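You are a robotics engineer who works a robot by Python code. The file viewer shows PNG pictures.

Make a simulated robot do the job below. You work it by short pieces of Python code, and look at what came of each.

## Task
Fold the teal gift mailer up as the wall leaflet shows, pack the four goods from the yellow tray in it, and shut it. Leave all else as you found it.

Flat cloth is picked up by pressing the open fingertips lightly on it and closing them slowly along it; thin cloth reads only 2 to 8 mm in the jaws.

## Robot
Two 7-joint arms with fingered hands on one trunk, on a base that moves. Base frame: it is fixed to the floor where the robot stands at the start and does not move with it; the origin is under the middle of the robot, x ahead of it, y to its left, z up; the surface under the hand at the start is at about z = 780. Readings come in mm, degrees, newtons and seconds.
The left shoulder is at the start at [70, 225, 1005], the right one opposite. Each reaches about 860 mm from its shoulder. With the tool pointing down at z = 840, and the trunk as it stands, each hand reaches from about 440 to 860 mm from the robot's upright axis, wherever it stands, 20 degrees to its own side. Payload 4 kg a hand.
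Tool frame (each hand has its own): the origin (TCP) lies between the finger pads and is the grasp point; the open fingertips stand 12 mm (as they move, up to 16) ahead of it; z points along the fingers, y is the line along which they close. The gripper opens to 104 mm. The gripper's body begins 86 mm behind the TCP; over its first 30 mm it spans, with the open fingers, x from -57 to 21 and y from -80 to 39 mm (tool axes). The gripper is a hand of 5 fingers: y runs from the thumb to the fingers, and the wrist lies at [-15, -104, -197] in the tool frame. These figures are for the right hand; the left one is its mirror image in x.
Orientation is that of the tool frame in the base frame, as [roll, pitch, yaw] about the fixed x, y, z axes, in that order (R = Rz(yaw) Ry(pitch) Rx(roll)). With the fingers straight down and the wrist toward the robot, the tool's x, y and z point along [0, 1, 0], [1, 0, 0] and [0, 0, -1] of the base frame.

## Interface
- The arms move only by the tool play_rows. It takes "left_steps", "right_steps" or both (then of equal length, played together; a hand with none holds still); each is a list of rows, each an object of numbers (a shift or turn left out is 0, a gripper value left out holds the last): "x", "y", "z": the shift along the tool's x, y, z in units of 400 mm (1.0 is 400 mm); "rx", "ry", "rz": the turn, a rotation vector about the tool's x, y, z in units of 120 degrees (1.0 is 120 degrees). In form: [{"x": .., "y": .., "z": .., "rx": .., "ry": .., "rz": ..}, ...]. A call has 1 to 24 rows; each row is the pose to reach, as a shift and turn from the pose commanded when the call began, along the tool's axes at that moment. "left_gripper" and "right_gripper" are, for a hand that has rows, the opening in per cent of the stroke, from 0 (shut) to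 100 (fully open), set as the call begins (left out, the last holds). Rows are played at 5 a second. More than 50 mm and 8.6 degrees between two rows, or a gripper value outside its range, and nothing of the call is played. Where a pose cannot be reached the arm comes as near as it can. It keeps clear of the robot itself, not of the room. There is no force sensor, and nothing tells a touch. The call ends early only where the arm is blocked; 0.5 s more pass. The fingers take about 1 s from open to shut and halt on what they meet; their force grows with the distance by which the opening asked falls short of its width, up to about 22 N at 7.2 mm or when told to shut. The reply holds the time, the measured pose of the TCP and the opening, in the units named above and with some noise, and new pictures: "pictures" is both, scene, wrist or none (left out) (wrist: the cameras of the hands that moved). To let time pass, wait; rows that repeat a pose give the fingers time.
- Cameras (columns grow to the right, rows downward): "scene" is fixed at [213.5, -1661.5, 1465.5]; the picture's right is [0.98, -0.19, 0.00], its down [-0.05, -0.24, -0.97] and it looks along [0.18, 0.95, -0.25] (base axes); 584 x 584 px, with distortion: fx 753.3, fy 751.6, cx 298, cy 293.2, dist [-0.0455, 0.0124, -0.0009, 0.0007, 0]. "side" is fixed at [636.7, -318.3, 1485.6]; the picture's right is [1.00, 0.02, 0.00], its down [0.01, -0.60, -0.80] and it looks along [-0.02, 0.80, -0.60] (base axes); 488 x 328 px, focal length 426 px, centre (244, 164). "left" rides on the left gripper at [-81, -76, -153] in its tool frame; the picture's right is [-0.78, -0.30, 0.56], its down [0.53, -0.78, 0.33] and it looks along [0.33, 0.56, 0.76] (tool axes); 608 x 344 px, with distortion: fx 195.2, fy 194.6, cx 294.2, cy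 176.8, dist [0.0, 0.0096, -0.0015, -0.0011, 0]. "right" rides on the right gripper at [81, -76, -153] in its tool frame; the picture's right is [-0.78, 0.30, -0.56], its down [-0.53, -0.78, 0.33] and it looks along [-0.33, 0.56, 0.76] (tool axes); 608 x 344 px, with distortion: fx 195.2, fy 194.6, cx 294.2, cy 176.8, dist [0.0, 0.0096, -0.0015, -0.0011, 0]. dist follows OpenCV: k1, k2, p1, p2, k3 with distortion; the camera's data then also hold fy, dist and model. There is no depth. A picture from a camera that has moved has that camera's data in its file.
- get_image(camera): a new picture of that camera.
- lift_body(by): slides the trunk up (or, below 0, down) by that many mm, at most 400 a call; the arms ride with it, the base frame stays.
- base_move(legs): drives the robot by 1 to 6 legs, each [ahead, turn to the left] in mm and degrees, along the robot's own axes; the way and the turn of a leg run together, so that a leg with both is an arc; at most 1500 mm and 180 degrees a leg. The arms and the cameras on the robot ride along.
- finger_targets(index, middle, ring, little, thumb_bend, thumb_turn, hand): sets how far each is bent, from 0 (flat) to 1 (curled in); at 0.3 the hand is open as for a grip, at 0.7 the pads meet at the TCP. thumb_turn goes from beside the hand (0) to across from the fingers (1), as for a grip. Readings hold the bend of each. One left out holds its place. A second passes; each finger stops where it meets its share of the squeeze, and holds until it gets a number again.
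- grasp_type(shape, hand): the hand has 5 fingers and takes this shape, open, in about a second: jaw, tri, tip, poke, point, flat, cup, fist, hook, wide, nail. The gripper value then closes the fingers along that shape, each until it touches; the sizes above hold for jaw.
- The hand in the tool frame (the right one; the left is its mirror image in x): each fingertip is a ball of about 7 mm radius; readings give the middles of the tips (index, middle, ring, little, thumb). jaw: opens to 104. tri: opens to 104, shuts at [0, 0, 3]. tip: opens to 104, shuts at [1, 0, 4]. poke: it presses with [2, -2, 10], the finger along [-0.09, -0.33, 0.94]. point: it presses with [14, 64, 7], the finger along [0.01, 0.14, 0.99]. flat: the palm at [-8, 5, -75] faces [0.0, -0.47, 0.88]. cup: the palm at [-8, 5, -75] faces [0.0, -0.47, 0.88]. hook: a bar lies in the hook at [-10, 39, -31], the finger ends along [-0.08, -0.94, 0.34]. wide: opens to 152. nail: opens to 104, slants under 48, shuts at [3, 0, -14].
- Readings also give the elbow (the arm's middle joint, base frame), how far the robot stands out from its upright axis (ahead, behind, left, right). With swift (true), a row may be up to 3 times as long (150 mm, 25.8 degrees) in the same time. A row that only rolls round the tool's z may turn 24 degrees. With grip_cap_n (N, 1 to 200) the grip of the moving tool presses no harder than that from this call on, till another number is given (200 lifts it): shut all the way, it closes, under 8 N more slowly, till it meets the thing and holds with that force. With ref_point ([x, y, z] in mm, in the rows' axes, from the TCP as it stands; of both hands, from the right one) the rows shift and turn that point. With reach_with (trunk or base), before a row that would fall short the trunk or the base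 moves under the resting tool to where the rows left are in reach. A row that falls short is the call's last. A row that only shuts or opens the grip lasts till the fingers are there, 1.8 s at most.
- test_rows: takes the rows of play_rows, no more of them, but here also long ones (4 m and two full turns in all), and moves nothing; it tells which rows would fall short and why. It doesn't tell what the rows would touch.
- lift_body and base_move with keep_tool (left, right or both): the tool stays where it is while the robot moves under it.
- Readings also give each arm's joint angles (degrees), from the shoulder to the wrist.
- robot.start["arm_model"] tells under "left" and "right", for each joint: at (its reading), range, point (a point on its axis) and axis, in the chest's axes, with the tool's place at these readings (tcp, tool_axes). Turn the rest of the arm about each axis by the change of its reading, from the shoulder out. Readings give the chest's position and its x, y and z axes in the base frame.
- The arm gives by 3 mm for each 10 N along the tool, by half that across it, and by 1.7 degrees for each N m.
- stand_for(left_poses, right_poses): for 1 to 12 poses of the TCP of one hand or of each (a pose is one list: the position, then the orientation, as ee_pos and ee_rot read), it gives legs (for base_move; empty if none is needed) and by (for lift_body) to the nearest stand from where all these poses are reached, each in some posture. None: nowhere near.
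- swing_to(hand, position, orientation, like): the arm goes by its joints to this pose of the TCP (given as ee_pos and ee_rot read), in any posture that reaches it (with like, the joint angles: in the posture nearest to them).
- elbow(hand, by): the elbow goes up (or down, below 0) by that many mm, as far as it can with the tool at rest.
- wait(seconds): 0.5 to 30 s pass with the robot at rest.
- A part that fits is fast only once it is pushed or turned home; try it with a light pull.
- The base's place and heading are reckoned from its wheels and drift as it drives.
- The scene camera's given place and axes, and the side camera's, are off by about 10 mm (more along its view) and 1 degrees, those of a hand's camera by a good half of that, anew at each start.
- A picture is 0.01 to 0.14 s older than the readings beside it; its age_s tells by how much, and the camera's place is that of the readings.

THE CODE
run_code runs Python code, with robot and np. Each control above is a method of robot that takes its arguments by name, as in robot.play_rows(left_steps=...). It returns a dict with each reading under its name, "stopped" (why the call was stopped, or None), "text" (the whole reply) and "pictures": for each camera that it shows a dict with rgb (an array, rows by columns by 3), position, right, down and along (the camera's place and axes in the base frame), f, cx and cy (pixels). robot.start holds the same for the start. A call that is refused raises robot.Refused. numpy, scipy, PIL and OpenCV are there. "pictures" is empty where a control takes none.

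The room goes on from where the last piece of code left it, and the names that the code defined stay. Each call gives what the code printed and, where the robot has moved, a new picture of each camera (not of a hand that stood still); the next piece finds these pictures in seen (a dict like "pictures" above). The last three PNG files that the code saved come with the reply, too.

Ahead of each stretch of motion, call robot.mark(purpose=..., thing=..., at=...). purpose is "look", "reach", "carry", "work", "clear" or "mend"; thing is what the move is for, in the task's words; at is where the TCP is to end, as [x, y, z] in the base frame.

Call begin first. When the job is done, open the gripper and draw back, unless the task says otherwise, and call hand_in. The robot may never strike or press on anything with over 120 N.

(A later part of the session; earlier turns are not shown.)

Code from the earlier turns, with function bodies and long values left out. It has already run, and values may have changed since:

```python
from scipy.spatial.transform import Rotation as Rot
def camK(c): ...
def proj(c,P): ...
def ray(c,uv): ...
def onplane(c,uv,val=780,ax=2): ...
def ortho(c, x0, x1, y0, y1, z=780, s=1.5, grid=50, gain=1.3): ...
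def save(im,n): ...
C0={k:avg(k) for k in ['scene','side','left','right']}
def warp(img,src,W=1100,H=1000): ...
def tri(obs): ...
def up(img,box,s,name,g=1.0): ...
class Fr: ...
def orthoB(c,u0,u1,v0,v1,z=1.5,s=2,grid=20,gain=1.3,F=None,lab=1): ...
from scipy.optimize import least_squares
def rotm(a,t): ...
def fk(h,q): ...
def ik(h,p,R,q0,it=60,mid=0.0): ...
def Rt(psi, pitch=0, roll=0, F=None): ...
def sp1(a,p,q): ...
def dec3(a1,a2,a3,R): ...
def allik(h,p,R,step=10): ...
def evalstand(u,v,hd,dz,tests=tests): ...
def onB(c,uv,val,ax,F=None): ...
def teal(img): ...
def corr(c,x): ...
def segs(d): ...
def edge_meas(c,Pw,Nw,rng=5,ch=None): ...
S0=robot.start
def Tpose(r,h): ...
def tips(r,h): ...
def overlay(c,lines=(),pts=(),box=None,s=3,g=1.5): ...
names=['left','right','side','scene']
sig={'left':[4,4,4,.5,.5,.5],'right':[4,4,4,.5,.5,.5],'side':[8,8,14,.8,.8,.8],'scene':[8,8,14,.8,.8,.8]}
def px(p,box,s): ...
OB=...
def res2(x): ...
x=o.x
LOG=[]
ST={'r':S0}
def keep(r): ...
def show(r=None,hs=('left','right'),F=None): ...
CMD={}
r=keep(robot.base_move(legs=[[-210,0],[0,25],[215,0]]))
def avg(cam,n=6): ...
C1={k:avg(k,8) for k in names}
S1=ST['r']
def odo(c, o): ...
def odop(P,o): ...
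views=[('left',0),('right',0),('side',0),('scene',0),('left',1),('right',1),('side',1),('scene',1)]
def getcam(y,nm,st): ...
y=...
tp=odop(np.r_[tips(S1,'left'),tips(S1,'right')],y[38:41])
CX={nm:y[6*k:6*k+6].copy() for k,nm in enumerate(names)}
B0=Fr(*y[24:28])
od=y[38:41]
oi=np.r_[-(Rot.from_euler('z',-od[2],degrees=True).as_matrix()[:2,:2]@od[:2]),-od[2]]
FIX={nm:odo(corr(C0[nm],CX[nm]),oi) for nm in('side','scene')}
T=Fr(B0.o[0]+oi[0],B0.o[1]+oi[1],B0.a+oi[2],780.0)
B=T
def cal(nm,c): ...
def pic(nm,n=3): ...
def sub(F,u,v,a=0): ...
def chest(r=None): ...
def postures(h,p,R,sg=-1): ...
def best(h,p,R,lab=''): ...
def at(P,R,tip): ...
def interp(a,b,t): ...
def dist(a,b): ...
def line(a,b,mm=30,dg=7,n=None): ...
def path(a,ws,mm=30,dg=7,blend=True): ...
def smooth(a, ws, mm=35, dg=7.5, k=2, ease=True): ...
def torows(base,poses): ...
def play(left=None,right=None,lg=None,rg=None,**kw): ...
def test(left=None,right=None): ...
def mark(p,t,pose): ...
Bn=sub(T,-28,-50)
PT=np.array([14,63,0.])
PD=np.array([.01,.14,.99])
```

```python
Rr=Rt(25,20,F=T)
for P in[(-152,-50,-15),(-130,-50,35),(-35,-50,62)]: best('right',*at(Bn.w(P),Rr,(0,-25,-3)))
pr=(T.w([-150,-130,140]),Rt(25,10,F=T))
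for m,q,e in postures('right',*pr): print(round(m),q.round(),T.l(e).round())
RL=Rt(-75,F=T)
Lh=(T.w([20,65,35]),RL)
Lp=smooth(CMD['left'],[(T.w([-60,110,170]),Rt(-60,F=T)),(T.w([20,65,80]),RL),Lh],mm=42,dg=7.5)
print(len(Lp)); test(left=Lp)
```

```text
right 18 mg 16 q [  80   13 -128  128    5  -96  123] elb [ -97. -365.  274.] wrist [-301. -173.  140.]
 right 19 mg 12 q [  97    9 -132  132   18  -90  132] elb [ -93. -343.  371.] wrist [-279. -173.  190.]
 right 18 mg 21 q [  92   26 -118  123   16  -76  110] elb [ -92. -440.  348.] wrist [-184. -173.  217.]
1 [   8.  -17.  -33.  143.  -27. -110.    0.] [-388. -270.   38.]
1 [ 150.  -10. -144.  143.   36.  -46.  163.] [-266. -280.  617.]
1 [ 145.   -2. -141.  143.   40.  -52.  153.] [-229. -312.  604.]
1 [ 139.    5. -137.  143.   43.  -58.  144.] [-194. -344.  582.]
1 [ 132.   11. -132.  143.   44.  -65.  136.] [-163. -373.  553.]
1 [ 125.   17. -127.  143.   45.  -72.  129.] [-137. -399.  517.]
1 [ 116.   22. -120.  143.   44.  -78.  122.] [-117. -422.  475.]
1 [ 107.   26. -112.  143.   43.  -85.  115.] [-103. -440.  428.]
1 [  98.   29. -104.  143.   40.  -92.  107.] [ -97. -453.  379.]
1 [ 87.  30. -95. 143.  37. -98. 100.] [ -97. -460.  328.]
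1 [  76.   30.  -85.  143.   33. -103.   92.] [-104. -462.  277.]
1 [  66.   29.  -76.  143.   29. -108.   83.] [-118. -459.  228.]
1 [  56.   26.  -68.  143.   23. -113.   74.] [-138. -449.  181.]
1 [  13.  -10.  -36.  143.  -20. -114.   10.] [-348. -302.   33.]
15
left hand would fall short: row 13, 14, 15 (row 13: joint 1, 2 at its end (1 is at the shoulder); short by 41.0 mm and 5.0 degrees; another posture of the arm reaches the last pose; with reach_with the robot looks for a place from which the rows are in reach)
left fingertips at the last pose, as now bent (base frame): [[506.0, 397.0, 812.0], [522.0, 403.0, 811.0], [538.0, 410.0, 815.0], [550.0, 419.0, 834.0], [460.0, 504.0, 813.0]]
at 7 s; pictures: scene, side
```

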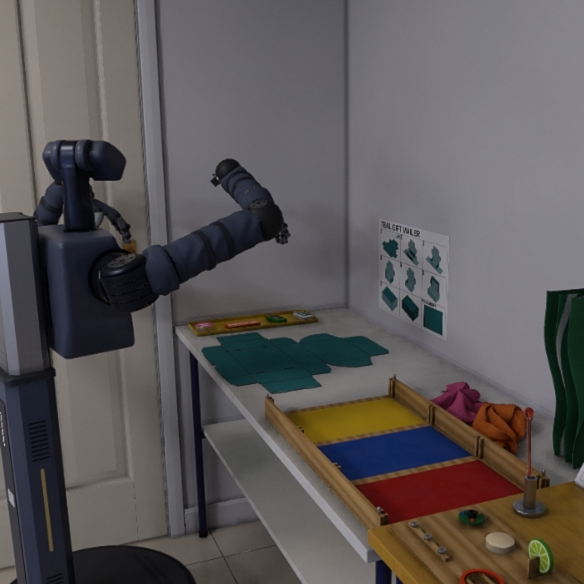

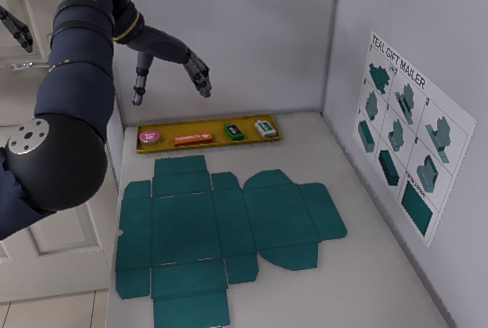

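```python
def simswing(h,q1,n=9,qa=None):
    c,Rc=chest(); qa=np.array(ST['r'][h+'_joint angles']) if qa is None else qa
    for t in np.linspace(0,1,n):
        p,R,pts,_=fk(h,qa+(np.array(q1)-qa)*t); f=lambda P:T.l(c+Rc@P).round().astype(int)
        print(round(t,2),'tcp',f(p),'wrist',f(pts[5]),'elb',f(pts[3]),'cam',f(p+R@[-81 if h=='left' else 81,-76,-153]))
Lw=(T.w([10,70,110]),Rt(-70,F=T))
for m,q,e in postures('left',*Lw): print(round(m),q.round(),T.l(e).round())
s=postures('left',*Lw); qL=min(s,key=lambda x:abs(x[1][2]+55))[1]; simswing('left',qL)
pr=(T.w([-110,-110,110]),Rt(30,15,F=T))
for m,q,e in postures('right',*pr): print(round(m),q.round(),T.l(e).round())
s=postures('right',*pr); qR=min(s,key=lambda x:abs(x[1][2]+85))[1]; simswing('right',qR)
```

```text
2 [  50.   -1.   -0.   74.   40. -113.  -64.] [-271.  109.  149.]
6 [  51.    5.   -8.   74.   50. -109.  -59.] [-278.  139.  152.]
11 [  52.   11.  -17.   74.   59. -104.  -55.] [-285.  168.  159.]
17 [ 54.  16. -25.  74.  67. -98. -52.] [-291.  195.  172.]
22 [ 57.  21. -34.  74.  75. -93. -50.] [-295.  220.  190.]
28 [ 61.  26. -44.  74.  83. -87. -49.] [-299.  242.  211.]
35 [ 66.  30. -55.  74.  91. -80. -49.] [-302.  259.  236.]
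41 [ 72.  32. -66.  74.  99. -74. -49.] [-303.  273.  264.]
47 [ 79.  34. -77.  74. 107. -68. -51.] [-303.  281.  293.]
48 [ 86.  35. -90.  74. 116. -62. -53.] [-301.  284.  324.]
38 [  93.   34. -102.   74.  126.  -57.  -57.] [-299.  282.  354.]
27 [  99.   33. -114.   74.  137.  -52.  -62.] [-295.  275.  384.]
16 [ 105.   30. -125.   74.  148.  -49.  -68.] [-290.  263.  412.]
3 [ 110.   26. -135.   74.  161.  -46.  -76.] [-284.  247.  437.]
1 [ 115.  -22.  146.   74.  -96.  -76. -126.] [-224.    6.  461.]
0.0 tcp [-373  295  325] wrist [-478  283  522] elb [-627  351  258] cam [-427  197  478]
0.12 tcp [-338  303  297] wrist [-445  336  491] elb [-607  346  226] cam [-407  238  460]
0.25 tcp [-292  301  265] wrist [-397  374  449] elb [-576  340  198] cam [-376  268  432]
0.38 tcp [-237  284  233] wrist [-333  391  405] elb [-536  332  177] cam [-331  281  397]
0.5 tcp [-177  251  204] wrist [-259  382  366] elb [-490  323  166] cam [-277  274  363]
0.62 tcp [-119  205  178] wrist [-183  348  337] elb [-440  311  167] cam [-221  246  332]
0.75 tcp [-68 151 154] wrist [-113  296  319] elb [-390  296  179] cam [-169  203  306]
0.88 tcp [-26 102 131] wrist [-55 234 310] elb [-343  279  202] cam [-126  155  283]
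1.0 tcp [ 10  70 110] wrist [-12 173 307] elb [-301  259  236] cam [-92 114 263]
7 [  4. -14. -27. 137. -17. -93.  -2.] [-402. -291.   29.]
1 [ -0. -22. -24. 137. -20. -90. -11.] [-434. -255.   43.]
4 [ 129.    4. -143.  137.   27.  -61.  145.] [-159. -336.  542.]
7 [ 124.   11. -138.  137.   28.  -65.  136.] [-135. -370.  513.]
7 [ 117.   18. -132.  137.   28.  -69.  127.] [-117. -401.  478.]
7 [ 110.   24. -125.  137.   28.  -74.  118.] [-104. -429.  438.]
7 [ 101.   28. -117.  137.   27.  -78.  109.] [ -98. -451.  393.]
7 [  91.   32. -108.  137.   25.  -83.  100.] [ -98. -469.  346.]
7 [ 81.  34. -98. 137.  23. -86.  92.] [-105. -480.  297.]
7 [ 70.  34. -88. 137.  20. -90.  83.] [-118. -486.  249.]
7 [ 59.  33. -77. 137.  17. -93.  74.] [-137. -485.  202.]
7 [ 49.  30. -68. 137.  13. -96.  65.] [-161. -478.  158.]
7 [ 40.  26. -59. 137.   9. -97.  55.] [-189. -465.  119.]
7 [ 32.  21. -52. 137.   5. -99.  46.] [-222. -446.   85.]
7 [ 25.  15. -45. 137.   0. -99.  36.] [-257. -422.   58.]
7 [ 19.   8. -39. 137.  -4. -99.  26.] [-293. -394.   39.]
7 [ 13.   1. -35. 137.  -9. -98.  17.] [-331. -362.   27.]
7 [  8.  -6. -31. 137. -13. -96.   7.] [-367. -327.   24.]
0.0 tcp [  1 -10 342] wrist [-97 -50 539] elb [-109 -348  451] cam [-93  50 495]
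0.12 tcp [-82  69 314] wrist [-99 -61 496] elb [ -99 -363  424] cam [-97  48 502]
0.25 tcp [-159  112  341] wrist [-106  -74  453] elb [ -93 -379  397] cam [-73  25 486]
0.38 tcp [-186  122  391] wrist [-118  -90  413] elb [ -90 -396  369] cam [-50  -5 424]
0.5 tcp [-156  111  416] wrist [-135 -108  376] elb [ -89 -413  343] cam [-66 -33 335]
0.62 tcp [-103   85  386] wrist [-155 -128  343] elb [ -92 -431  317] cam [-128  -57  264]
0.75 tcp [-66  43 305] wrist [-179 -150  314] elb [ -98 -449  292] cam [-200  -73  239]
0.88 tcp [-68 -21 202] wrist [-206 -174  291] elb [-107 -467  270] cam [-242  -82  243]
1.0 tcp [-110 -110  110] wrist [-234 -199  273] elb [-118 -486  249] cam [-248  -96  238]
at 7 s; pictures: none, as the robot has not moved
```

```python
def rpy(R): return Rot.from_matrix(R).as_euler('xyz',degrees=True).tolist()
def swing(h,pose,like):
    r=keep(robot.swing_to(hand=h,position=[float(v) for v in pose[0]],orientation=rpy(pose[1]),like=[float(v) for v in like])); CMD[h]=pose; return r
pr=(T.w([-170,-90,80]),Rt(25,20,F=T))
s=postures('right',*pr); m,qR,e=min(s,key=lambda x:abs(x[1][2]+88)); print(m,qR.round(),T.l(e).round())
mark('reach','front wall of the mailer',pr)
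r=keep(robot.grasp_type(shape='nail',hand='right')); print(r['right_fingertips'],r['right_bend'])
swing('right',pr,qR)
Lw=(T.w([20,65,80]),RL)
s=postures('left',*Lw); qL=min(s,key=lambda x:abs(x[1][2]+62))[1]
mark('reach','floor of the mailer',Lw)
swing('left',Lw,qL); show(F=T); print(ST['r']['chest position'])
```

```text
5.621536774142868 [  48.   22.  -86.  138.   -6. -107.   77.] [-165. -430.  137.]
[[0.0, 57.8, 1.8], [-9.0, -3.6, -45.0], [-25.3, -6.5, -48.8], [-37.1, -8.7, -55.7], [-0.3, -59.4, 2.5]] [0.31, 0.92, 0.91, 0.93, 0.33, 0.97]
t 17.5 stopped None
left tcp [19.6 66.  79.4] lag [-0.4  1.  -0.6] rot [ 0.1 -0.1  0. ] grip 103.5 bend [0.3, 0.3, 0.3, 0.3, 0.3, 0.97] 
   tips [[28.8, 8.9, 76.3], [45.5, 11.9, 74.9], [62.2, 15.4, 79.3], [76.0, 22.0, 98.9], [3.9, 123.1, 76.9]] 
   q [70.7, 28.8, -66.9, 67.3, 100.1, -74.6, -58.1] elb [-291.  258.  254.]
right tcp [-169.7  -89.4   79.9] lag [ 0.3  0.6 -0.1] rot [-0.2  0.1 -0.1] grip 97.6 bend [0.31, 0.93, 0.95, 0.96, 0.3, 0.97] 
   tips [[-119.9, -66.2, 97.8], [-183.9, -105.5, 122.6], [-183.6, -123.4, 128.9], [-180.5, -134.5, 134.4], [-220.8, -112.9, 57.7]] 
   q [46.0, 21.3, -84.2, 138.3, -7.7, -107.1, 75.2] elb [-172. -432.  130.]
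[-17.5, 95.7, 1126.2]
at 18 s; pictures: scene, right, left, side
```

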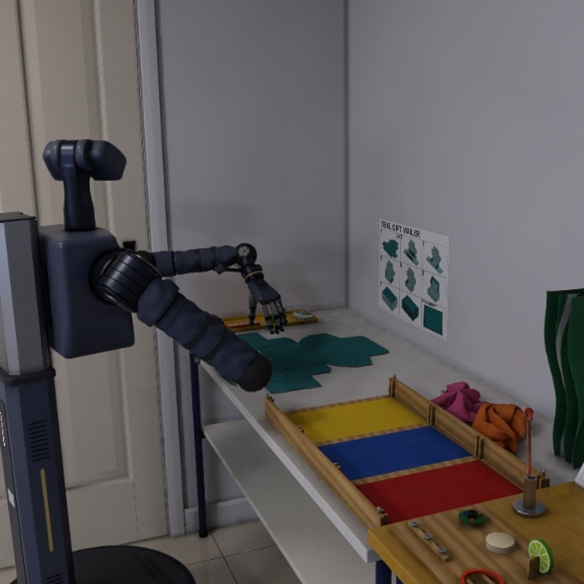

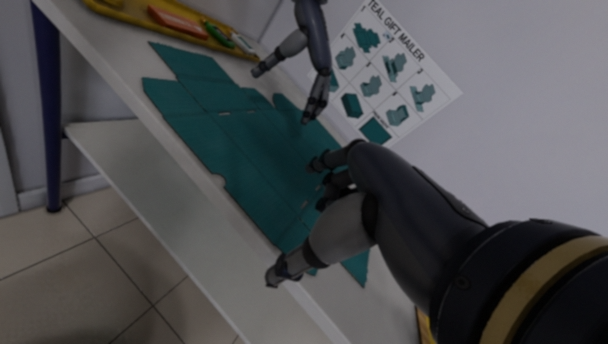

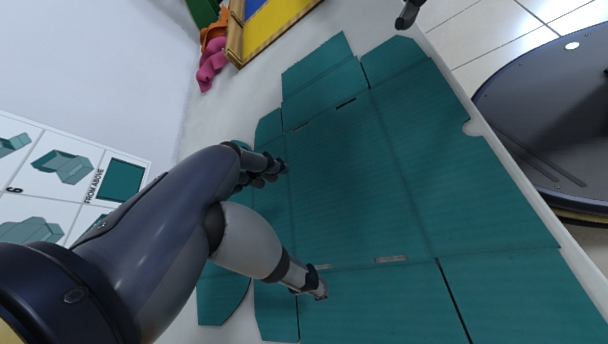

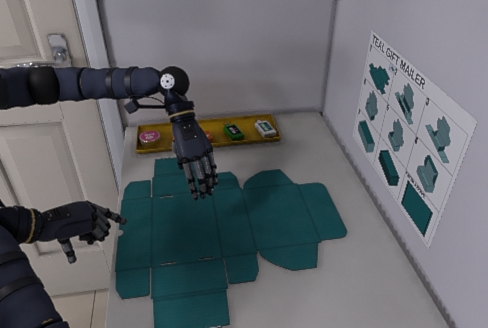

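```python
Lh=(T.w([20,65,22]),RL)
Rp=(T.w([-190,-100,45]),Rt(25,20,F=T))
mark('reach','floor of the mailer',Lh)
play(left=line(CMD['left'],Lh,n=4),right=line(CMD['right'],Rp,n=4),lg=45,rg=38)
show(F=T); r=ST['r']; print(r['left_fingertips'],r['right_fingertips'])
def look(spec,lines=(),r=None):
    r=r or ST['r']; tp=list(tips(r,'left'))+list(tips(r,'right'))
    for (nm,box,s,g),fn in zip(spec,'abc'):
        save(overlay(pic(nm),lines,tp if SHOWTIPS else [],box,s,g),fn+'.png')
SHOWTIPS=True
look([('side',(40,170,160,290),9,2.0),('right',(230,130,380,280),7,2.3),('left',(330,0,480,80),7,1.6)])
```

```text
t 19.1 stopped None
left tcp [21.  65.6 21. ] lag [ 1.   0.6 -1. ] rot [0.1 0.  0. ] grip 48.3 bend [0.52, 0.51, 0.52, 0.52, 0.51, 1.0] 
   tips [[22.6, 34.3, 16.7], [39.6, 38.1, 17.1], [54.9, 42.4, 20.5], [69.9, 44.1, 33.0], [12.8, 95.5, 18.2]] 
   q [65.6, 27.0, -67.0, 63.2, 98.2, -70.9, -63.2] elb [-292.  247.  228.]
right tcp [-189.  -100.1   44.3] lag [ 1.  -0.1 -0.7] rot [-0.1  0.  -0.1] grip 43.1 bend [0.71, 0.94, 0.96, 0.97, 0.38, 1.0] 
   tips [[-175.2, -91.2, 66.3], [-204.1, -117.0, 89.4], [-202.1, -134.0, 94.9], [-199.3, -144.5, 99.9], [-217.2, -113.8, 43.8]] 
   q [41.5, 23.5, -90.1, 137.8, -15.4, -104.8, 77.9] elb [-192. -449.  114.]
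[[-6.5, 30.7, 4.2], [10.9, 31.4, 3.8], [26.8, 31.2, 0.4], [41.7, 33.4, -12.1], [-0.1, -31.0, 2.9]] [[2.2, 22.7, -15.2], [-9.0, -4.3, -49.5], [-25.3, -7.4, -56.4], [-36.0, -7.5, -61.8], [-0.5, -29.7, -10.2]]
at 19 s; pictures: scene, right, left, side, a.png, b.png, c.png
```

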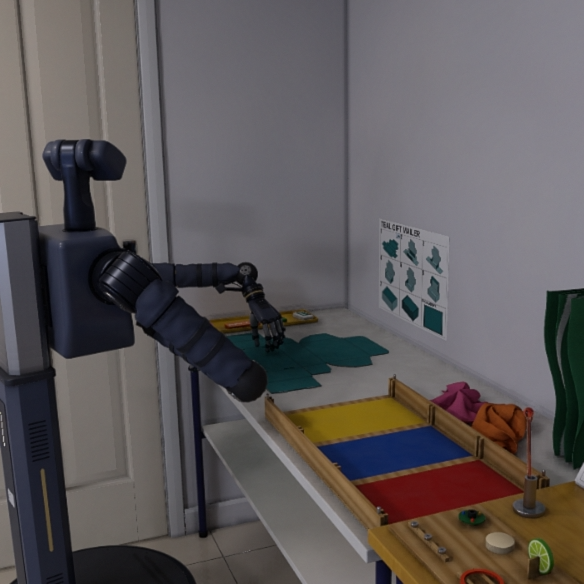

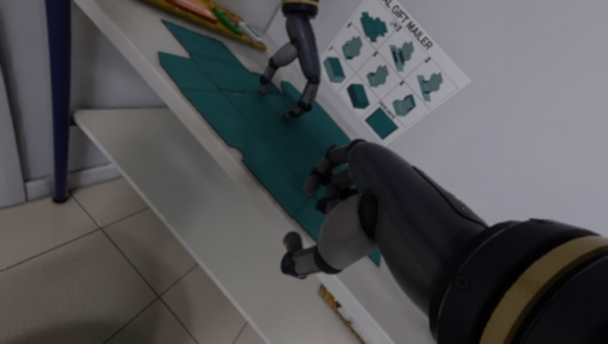

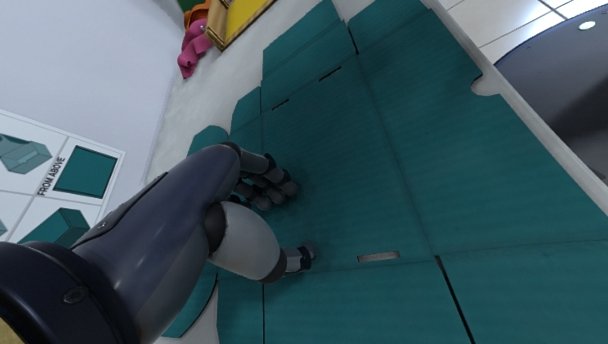

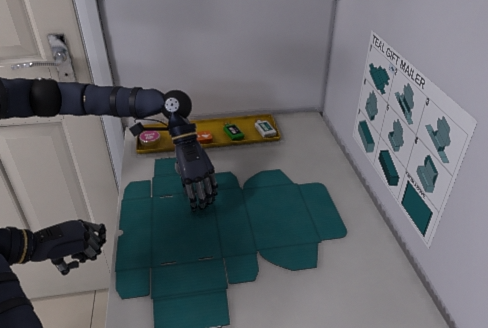

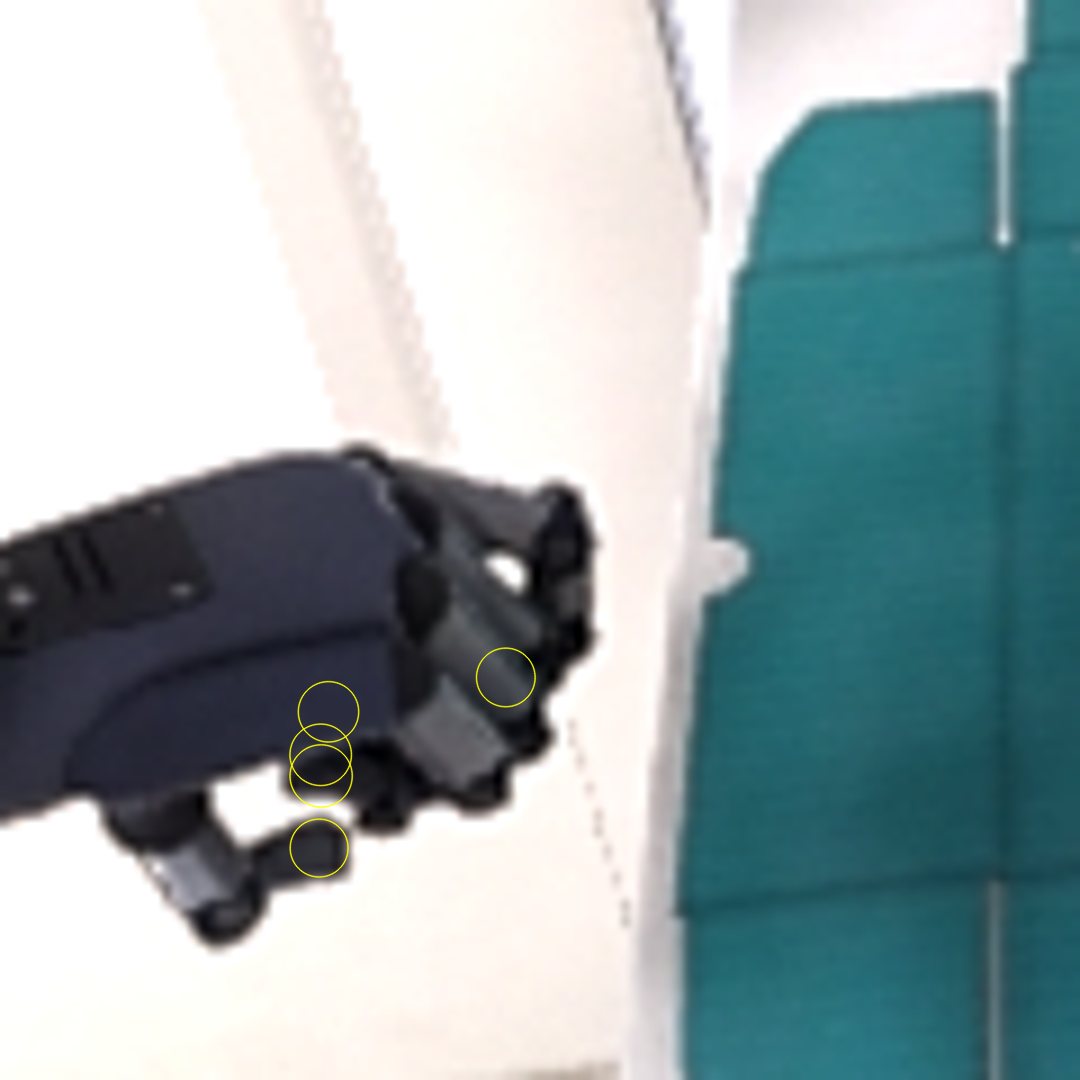

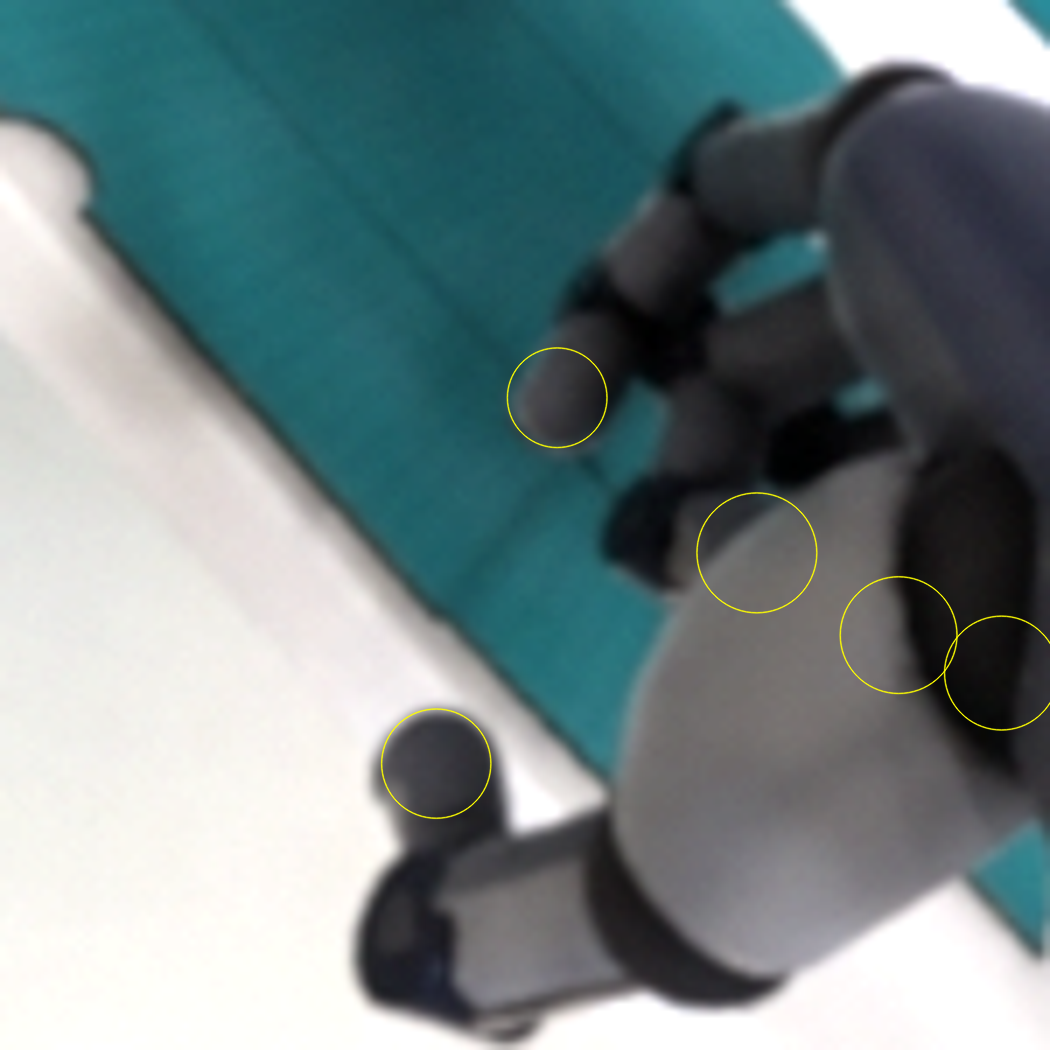

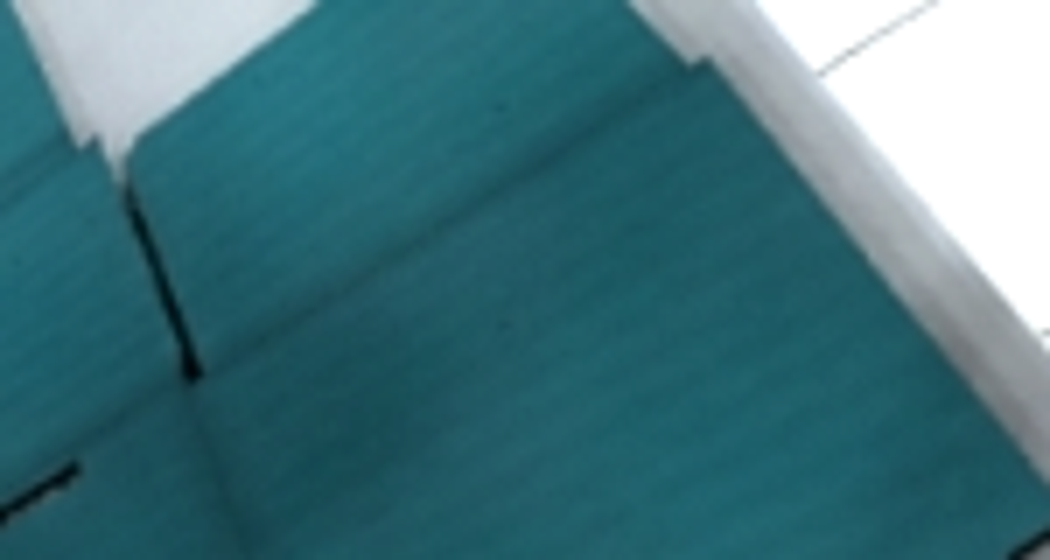

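```python
cs,cr,cl=pic('side'),pic('right'),pic('left')
p,R=Tpose(ST['r'],'right')
for a,b in[((222,908),(425,925)),((160,815),(680,870))]:
    P,e=tri([(cs,px(a,(40,170),9)),(cr,px(b,(230,130),7))]); print(((P-p)@R).round(1),T.l(P).round(1),e)
SHOWTIPS=False
look([('side',(50,245,100,285),22,2.5),('right',(270,215,340,290),14,3.0),('left',(230,130,350,290),7,2.0)])
```

```text
[ -2.8 -49.8 -16. ] [-235.2 -124.7   42.3] [array([ 0.5, -0.6]), array([-0.1,  2. ])]
[ -6.  -42.3 -51.7] [-238.5 -129.7   78.6] [array([ 0.2, -0.3]), array([0. , 0.9])]
at 19 s; pictures: a.png, b.png, c.png
```

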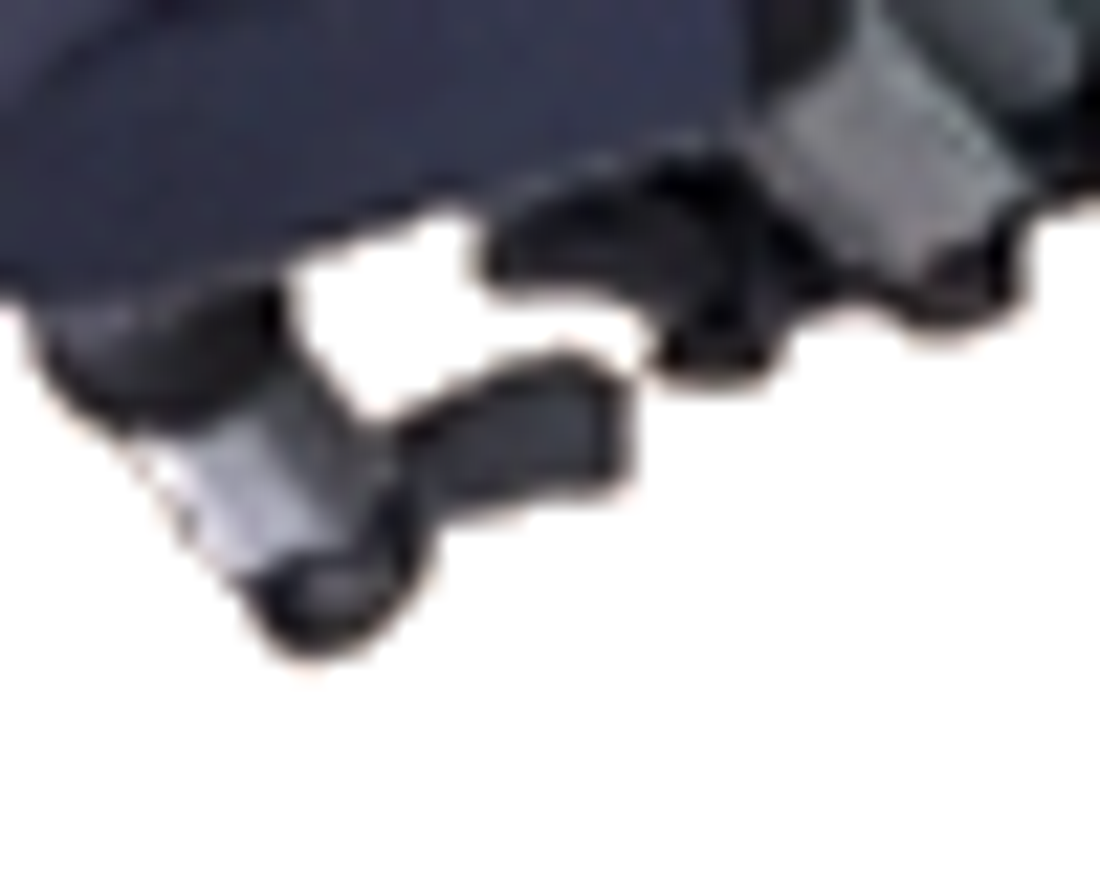

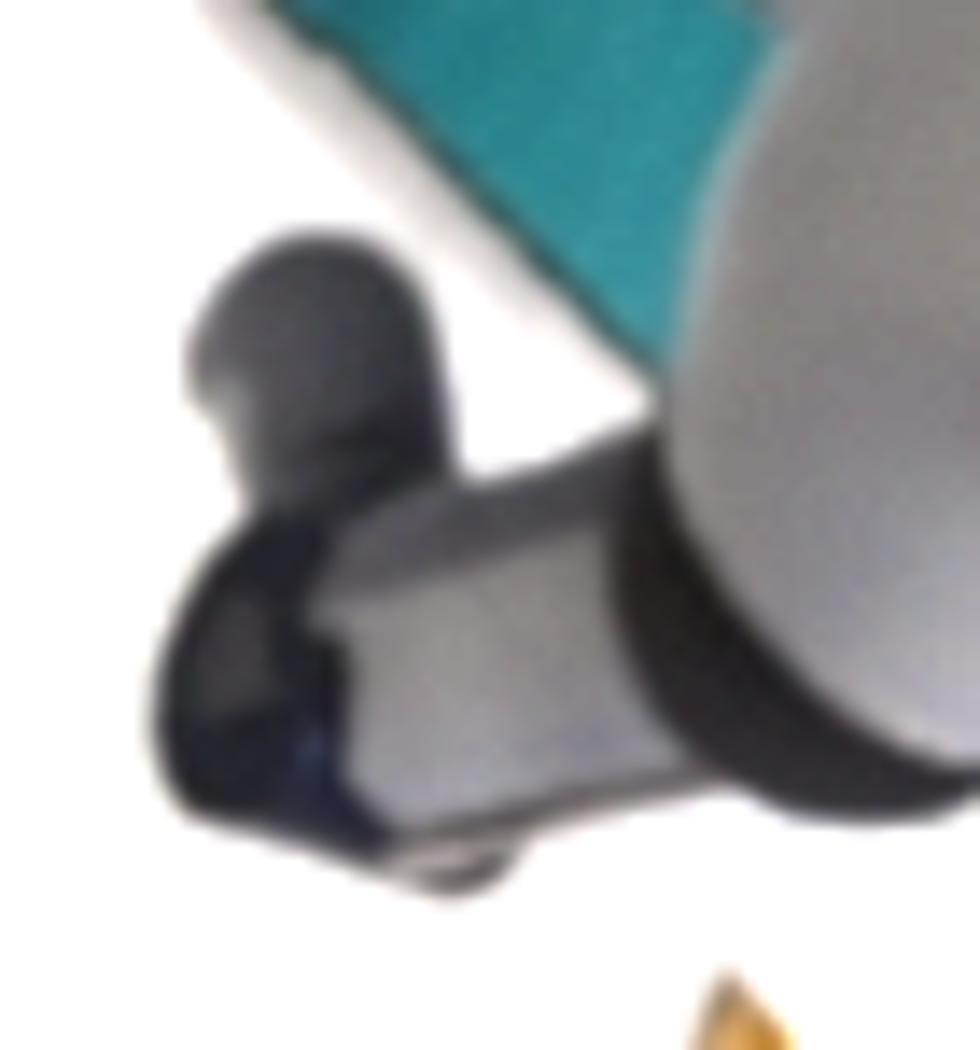

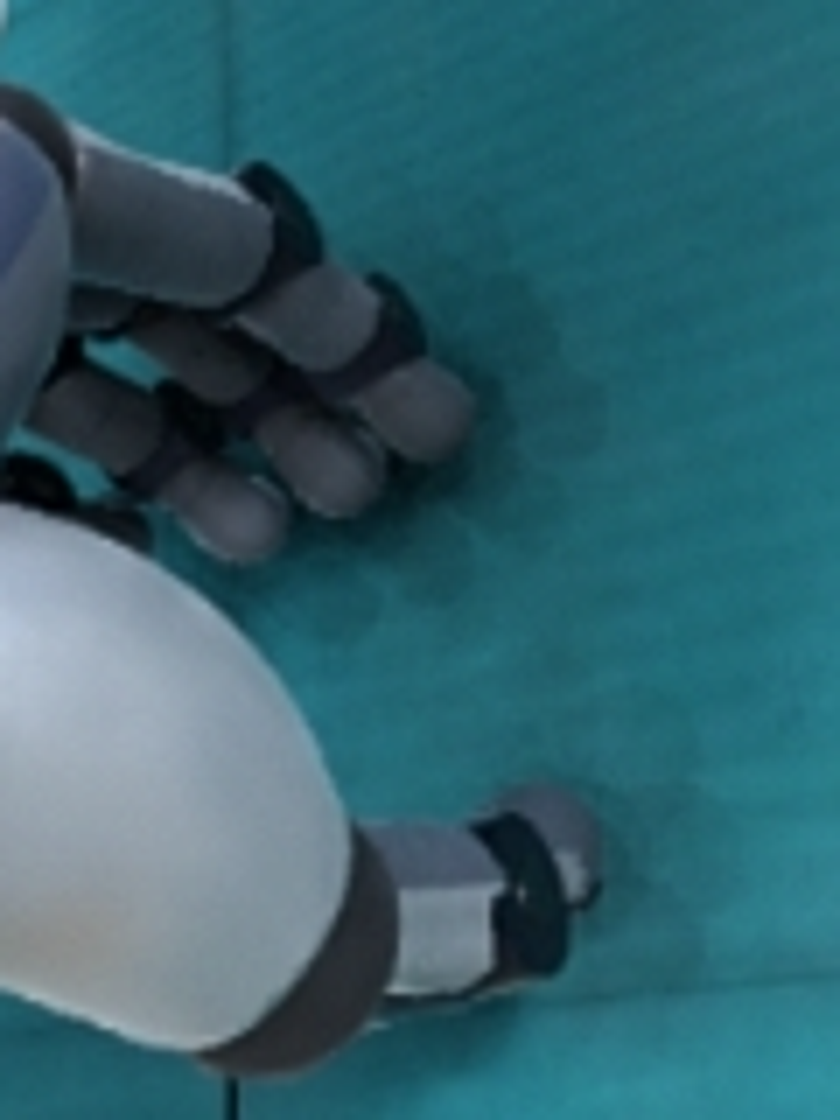

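```python
Lp=(T.w([20,65,11.5]),RL)
mark('reach','floor of the mailer',Lp)
play(left=line(CMD['left'],Lp,n=2)); show(hs=['left'],F=T); print(ST['r']['left_fingertips'])
```

```text
t 19.9 stopped None
left tcp [20.8 64.8 14.6] lag [ 0.8 -0.2  3.1] rot [-0.  -0.2  0.1] grip 46.7 bend [0.52, 0.52, 0.52, 0.52, 0.52, 1.0] 
   tips [[22.0, 34.3, 11.1], [39.0, 38.2, 10.7], [54.8, 41.7, 14.3], [70.2, 43.6, 27.4], [12.6, 94.7, 11.6]] 
   q [64.9, 26.8, -66.9, 62.7, 97.9, -70.4, -63.8] elb [-291.  243.  223.]
[[-6.8, 29.7, 3.5], [10.6, 30.4, 4.0], [26.8, 31.2, 0.4], [42.2, 33.4, -12.6], [-0.1, -31.0, 2.9]]
at 20 s; pictures: scene, left, side
```

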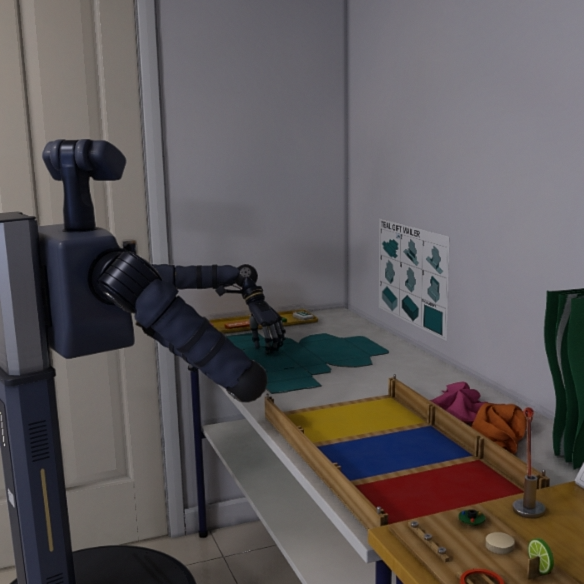

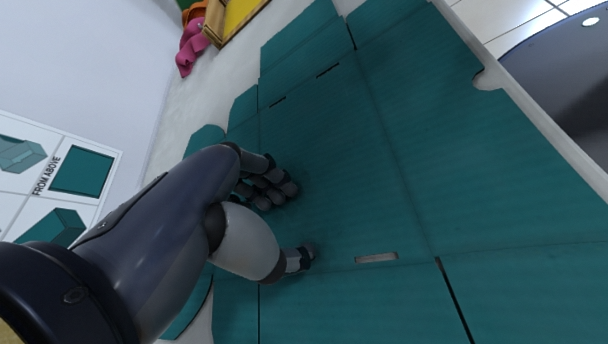

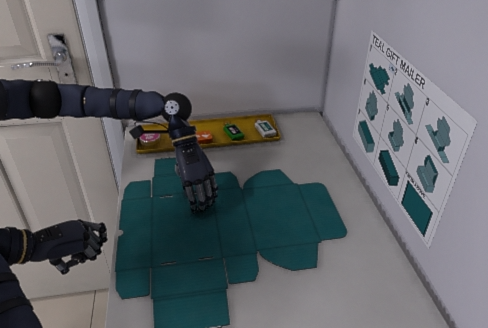

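```python
Ld=(T.w([-8,15,13]),RL)
mark('work','teal gift mailer',Ld)
play(left=smooth(CMD['left'],[Ld],mm=14)); show(hs=['left'],F=T)
dB=y[28:38].copy()
def fitflat(F,cams,use=None,rgs=(8,4,2)):
    P,N=segs(dB); xx=np.array([F.o[0],F.o[1],F.a])
    if use is not None: m=use(P); P,N=P[m],N[m]
    for rg in rgs:
        F=Fr(*xx,780); M=[edge_meas(c,F.w(P),N@F.R.T,rg) for c in cams]
        def f(xx):
            F=Fr(*xx,780); return np.array([(p[i]-q)@m for c,Mm in zip(cams,M) for p in[proj(c,F.w(P))] for i,q,m in Mm])
        o=least_squares(f,xx,loss='soft_l1',f_scale=.4);xx=o.x
    F=Fr(*xx,780); print('blank at',T.l(F.o).round(1),round(F.a-T.a,2),'n',[len(m) for m in M],'rms',np.sqrt(np.mean(o.fun**2)).round(2)); return F
cs,cr,cl,cc=[pic(n) for n in('side','right','left','scene')]
for c in(cs,cr,cl): fitflat(Bn,[c])
B=fitflat(Bn,[cs,cr,cl,cc])
save(orthoB(cs,-240,420,-330,420,s=1.6,F=T),'a.png')
```

```text
t 21.6 stopped None
left tcp [-5.7 14.  14.5] lag [ 2.3 -1.   1.5] rot [-0.1 -0.1  0.1] grip 47.3 bend [0.52, 0.52, 0.52, 0.52, 0.52, 1.0] 
   tips [[-3.5, -17.7, 11.0], [12.4, -12.6, 10.6], [28.3, -9.2, 14.2], [43.7, -7.3, 27.2], [-13.9, 43.8, 11.5]] 
   q [63.6, 28.2, -70.1, 74.8, 94.9, -65.6, -53.1] elb [-300.  247.  218.]
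numpy/_core/fromnumeric.py:3860: RuntimeWarning: Mean of empty slice.
  return _methods._mean(a, axis=axis, dtype=dtype,
numpy/_core/_methods.py:144: RuntimeWarning: invalid value encountered in scalar divide
  ret = ret.dtype.type(ret / rcount)
blank at [-3260.9   235.2     0. ] 86.95 n [0] rms nan
blank at [8.3 1.9 0. ] 0.08 n [23] rms 0.09
blank at [ -7.6 -21.9   0. ] -7.21 n [4] rms 1.19
blank at [-0.6 -0.6  0. ] -0.01 n [95, 23, 43, 38] rms 0.5
at 22 s; pictures: scene, left, side, a.png
```

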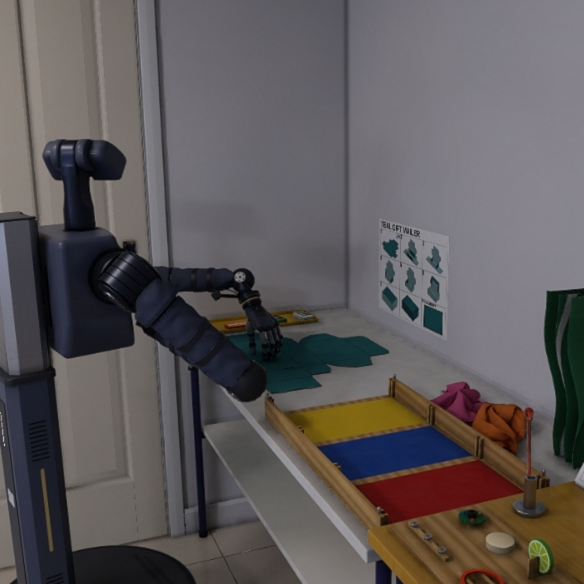

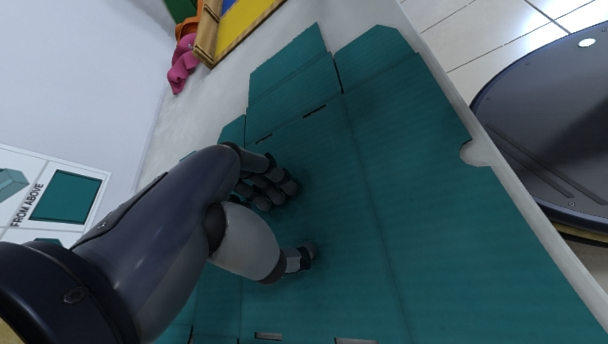

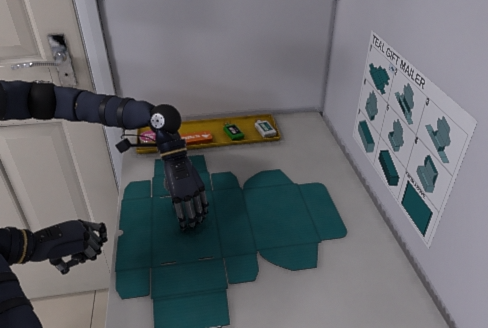

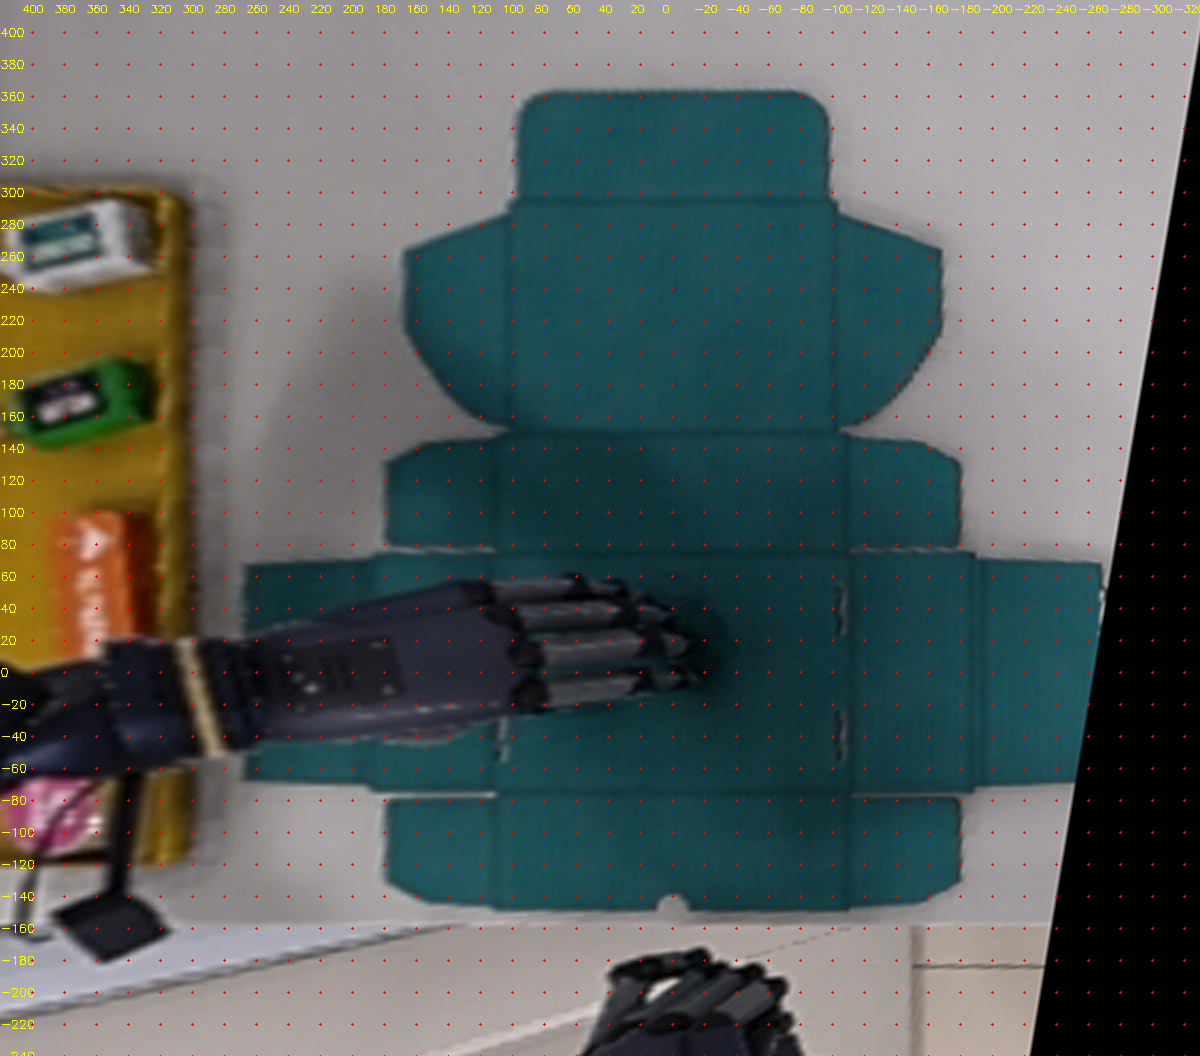

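```python
B=fitflat(T,[cs,cr,cl,cc],rgs=(2,2))
L1=(T.w([20,70,20]),RL)
mark('mend','teal gift mailer',L1)
play(left=smooth(CMD['left'],[(T.w([-4,22,22]),RL),L1],mm=25),lg=100)
r=keep(robot.grasp_type(shape='wide',hand='left')); show(hs=['left'],F=T); print(r['left_fingertips'])
```

```text
blank at [-0.9 -0.7  0. ] 0.06 n [96, 23, 46, 40] rms 0.49
t 23.8 stopped None
left tcp [20.4 71.3 19.5] lag [ 0.4  1.3 -0.5] rot [ 0.  -0.1  0.1] grip 150.3 bend [0.16, 0.17, 0.16, 0.01, 0.0, 1.0] 
   tips [[35.5, -8.3, 32.7], [52.2, -3.3, 32.2], [67.7, 1.4, 31.4], [82.8, 9.5, 55.7], [-0.8, 152.7, 34.7]] 
   q [65.4, 27.5, -67.1, 62.9, 98.6, -70.9, -64.0] elb [-298.  250.  228.]
[[-6.1, 80.8, -13.2], [11.3, 80.3, -12.7], [27.5, 79.8, -11.9], [44.2, 76.0, -36.1], [0.8, -84.1, -15.2]]
at 24 s; pictures: scene, left, side
```

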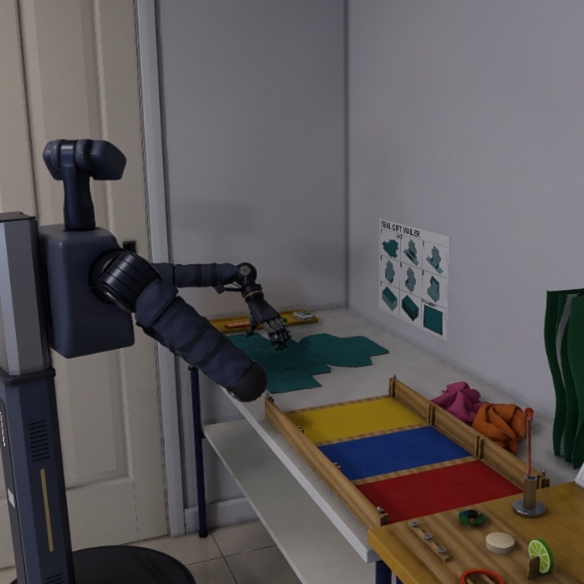

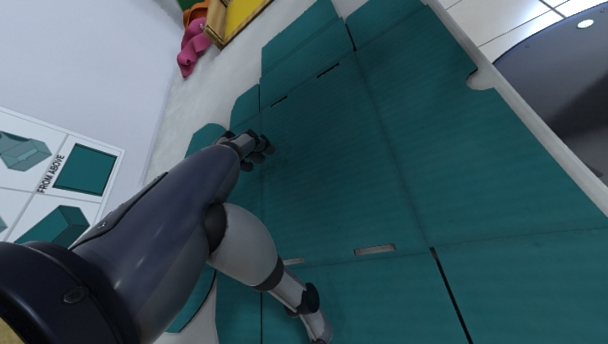

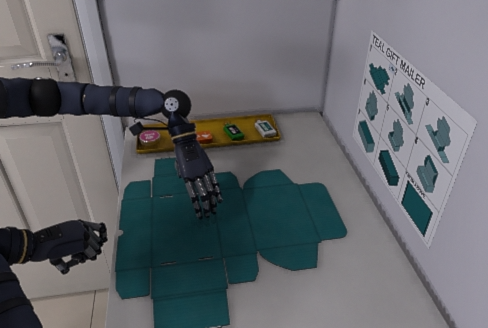

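```python
L2=(T.w([20,70,-7.5]),RL); L3=(T.w([-9,25,-7.5]),RL)
mark('work','teal gift mailer',L3)
play(left=line(CMD['left'],(T.w([20,70,0]),RL),n=1)+[L2,L2]+smooth(L2,[L3],mm=14)); show(hs=['left'],F=T)
def allpics(n=3):
    global cs,cr,cl,cc
    cs,cr,cl,cc=[pic(k,n) for k in('side','right','left','scene')]
allpics()
B=fitflat(sub(T,-28,-45),[cs,cr,cl,cc])
save(orthoB(cs,-240,420,-330,420,s=1.6,F=T),'a.png')
```

```text
t 25.8 stopped None
left tcp [-7.7 26.  -4.4] lag [1.3 1.  3.1] rot [-0.6 -0.6  0.3] grip 151.8 bend [0.14, 0.16, 0.13, 0.0, 0.0, 1.0] 
   tips [[8.8, -54.2, 9.6], [24.6, -51.0, 9.3], [40.7, -47.2, 14.4], [56.3, -36.2, 34.6], [-29.5, 106.0, 10.3]] 
   q [61.7, 29.1, -69.8, 73.7, 95.3, -64.2, -56.0] elb [-310.  251.  211.]
blank at [-0.5  0.5  0. ] -0.1 n [95, 14, 51, 41] rms 0.41
at 26 s; pictures: scene, left, side, a.png
```

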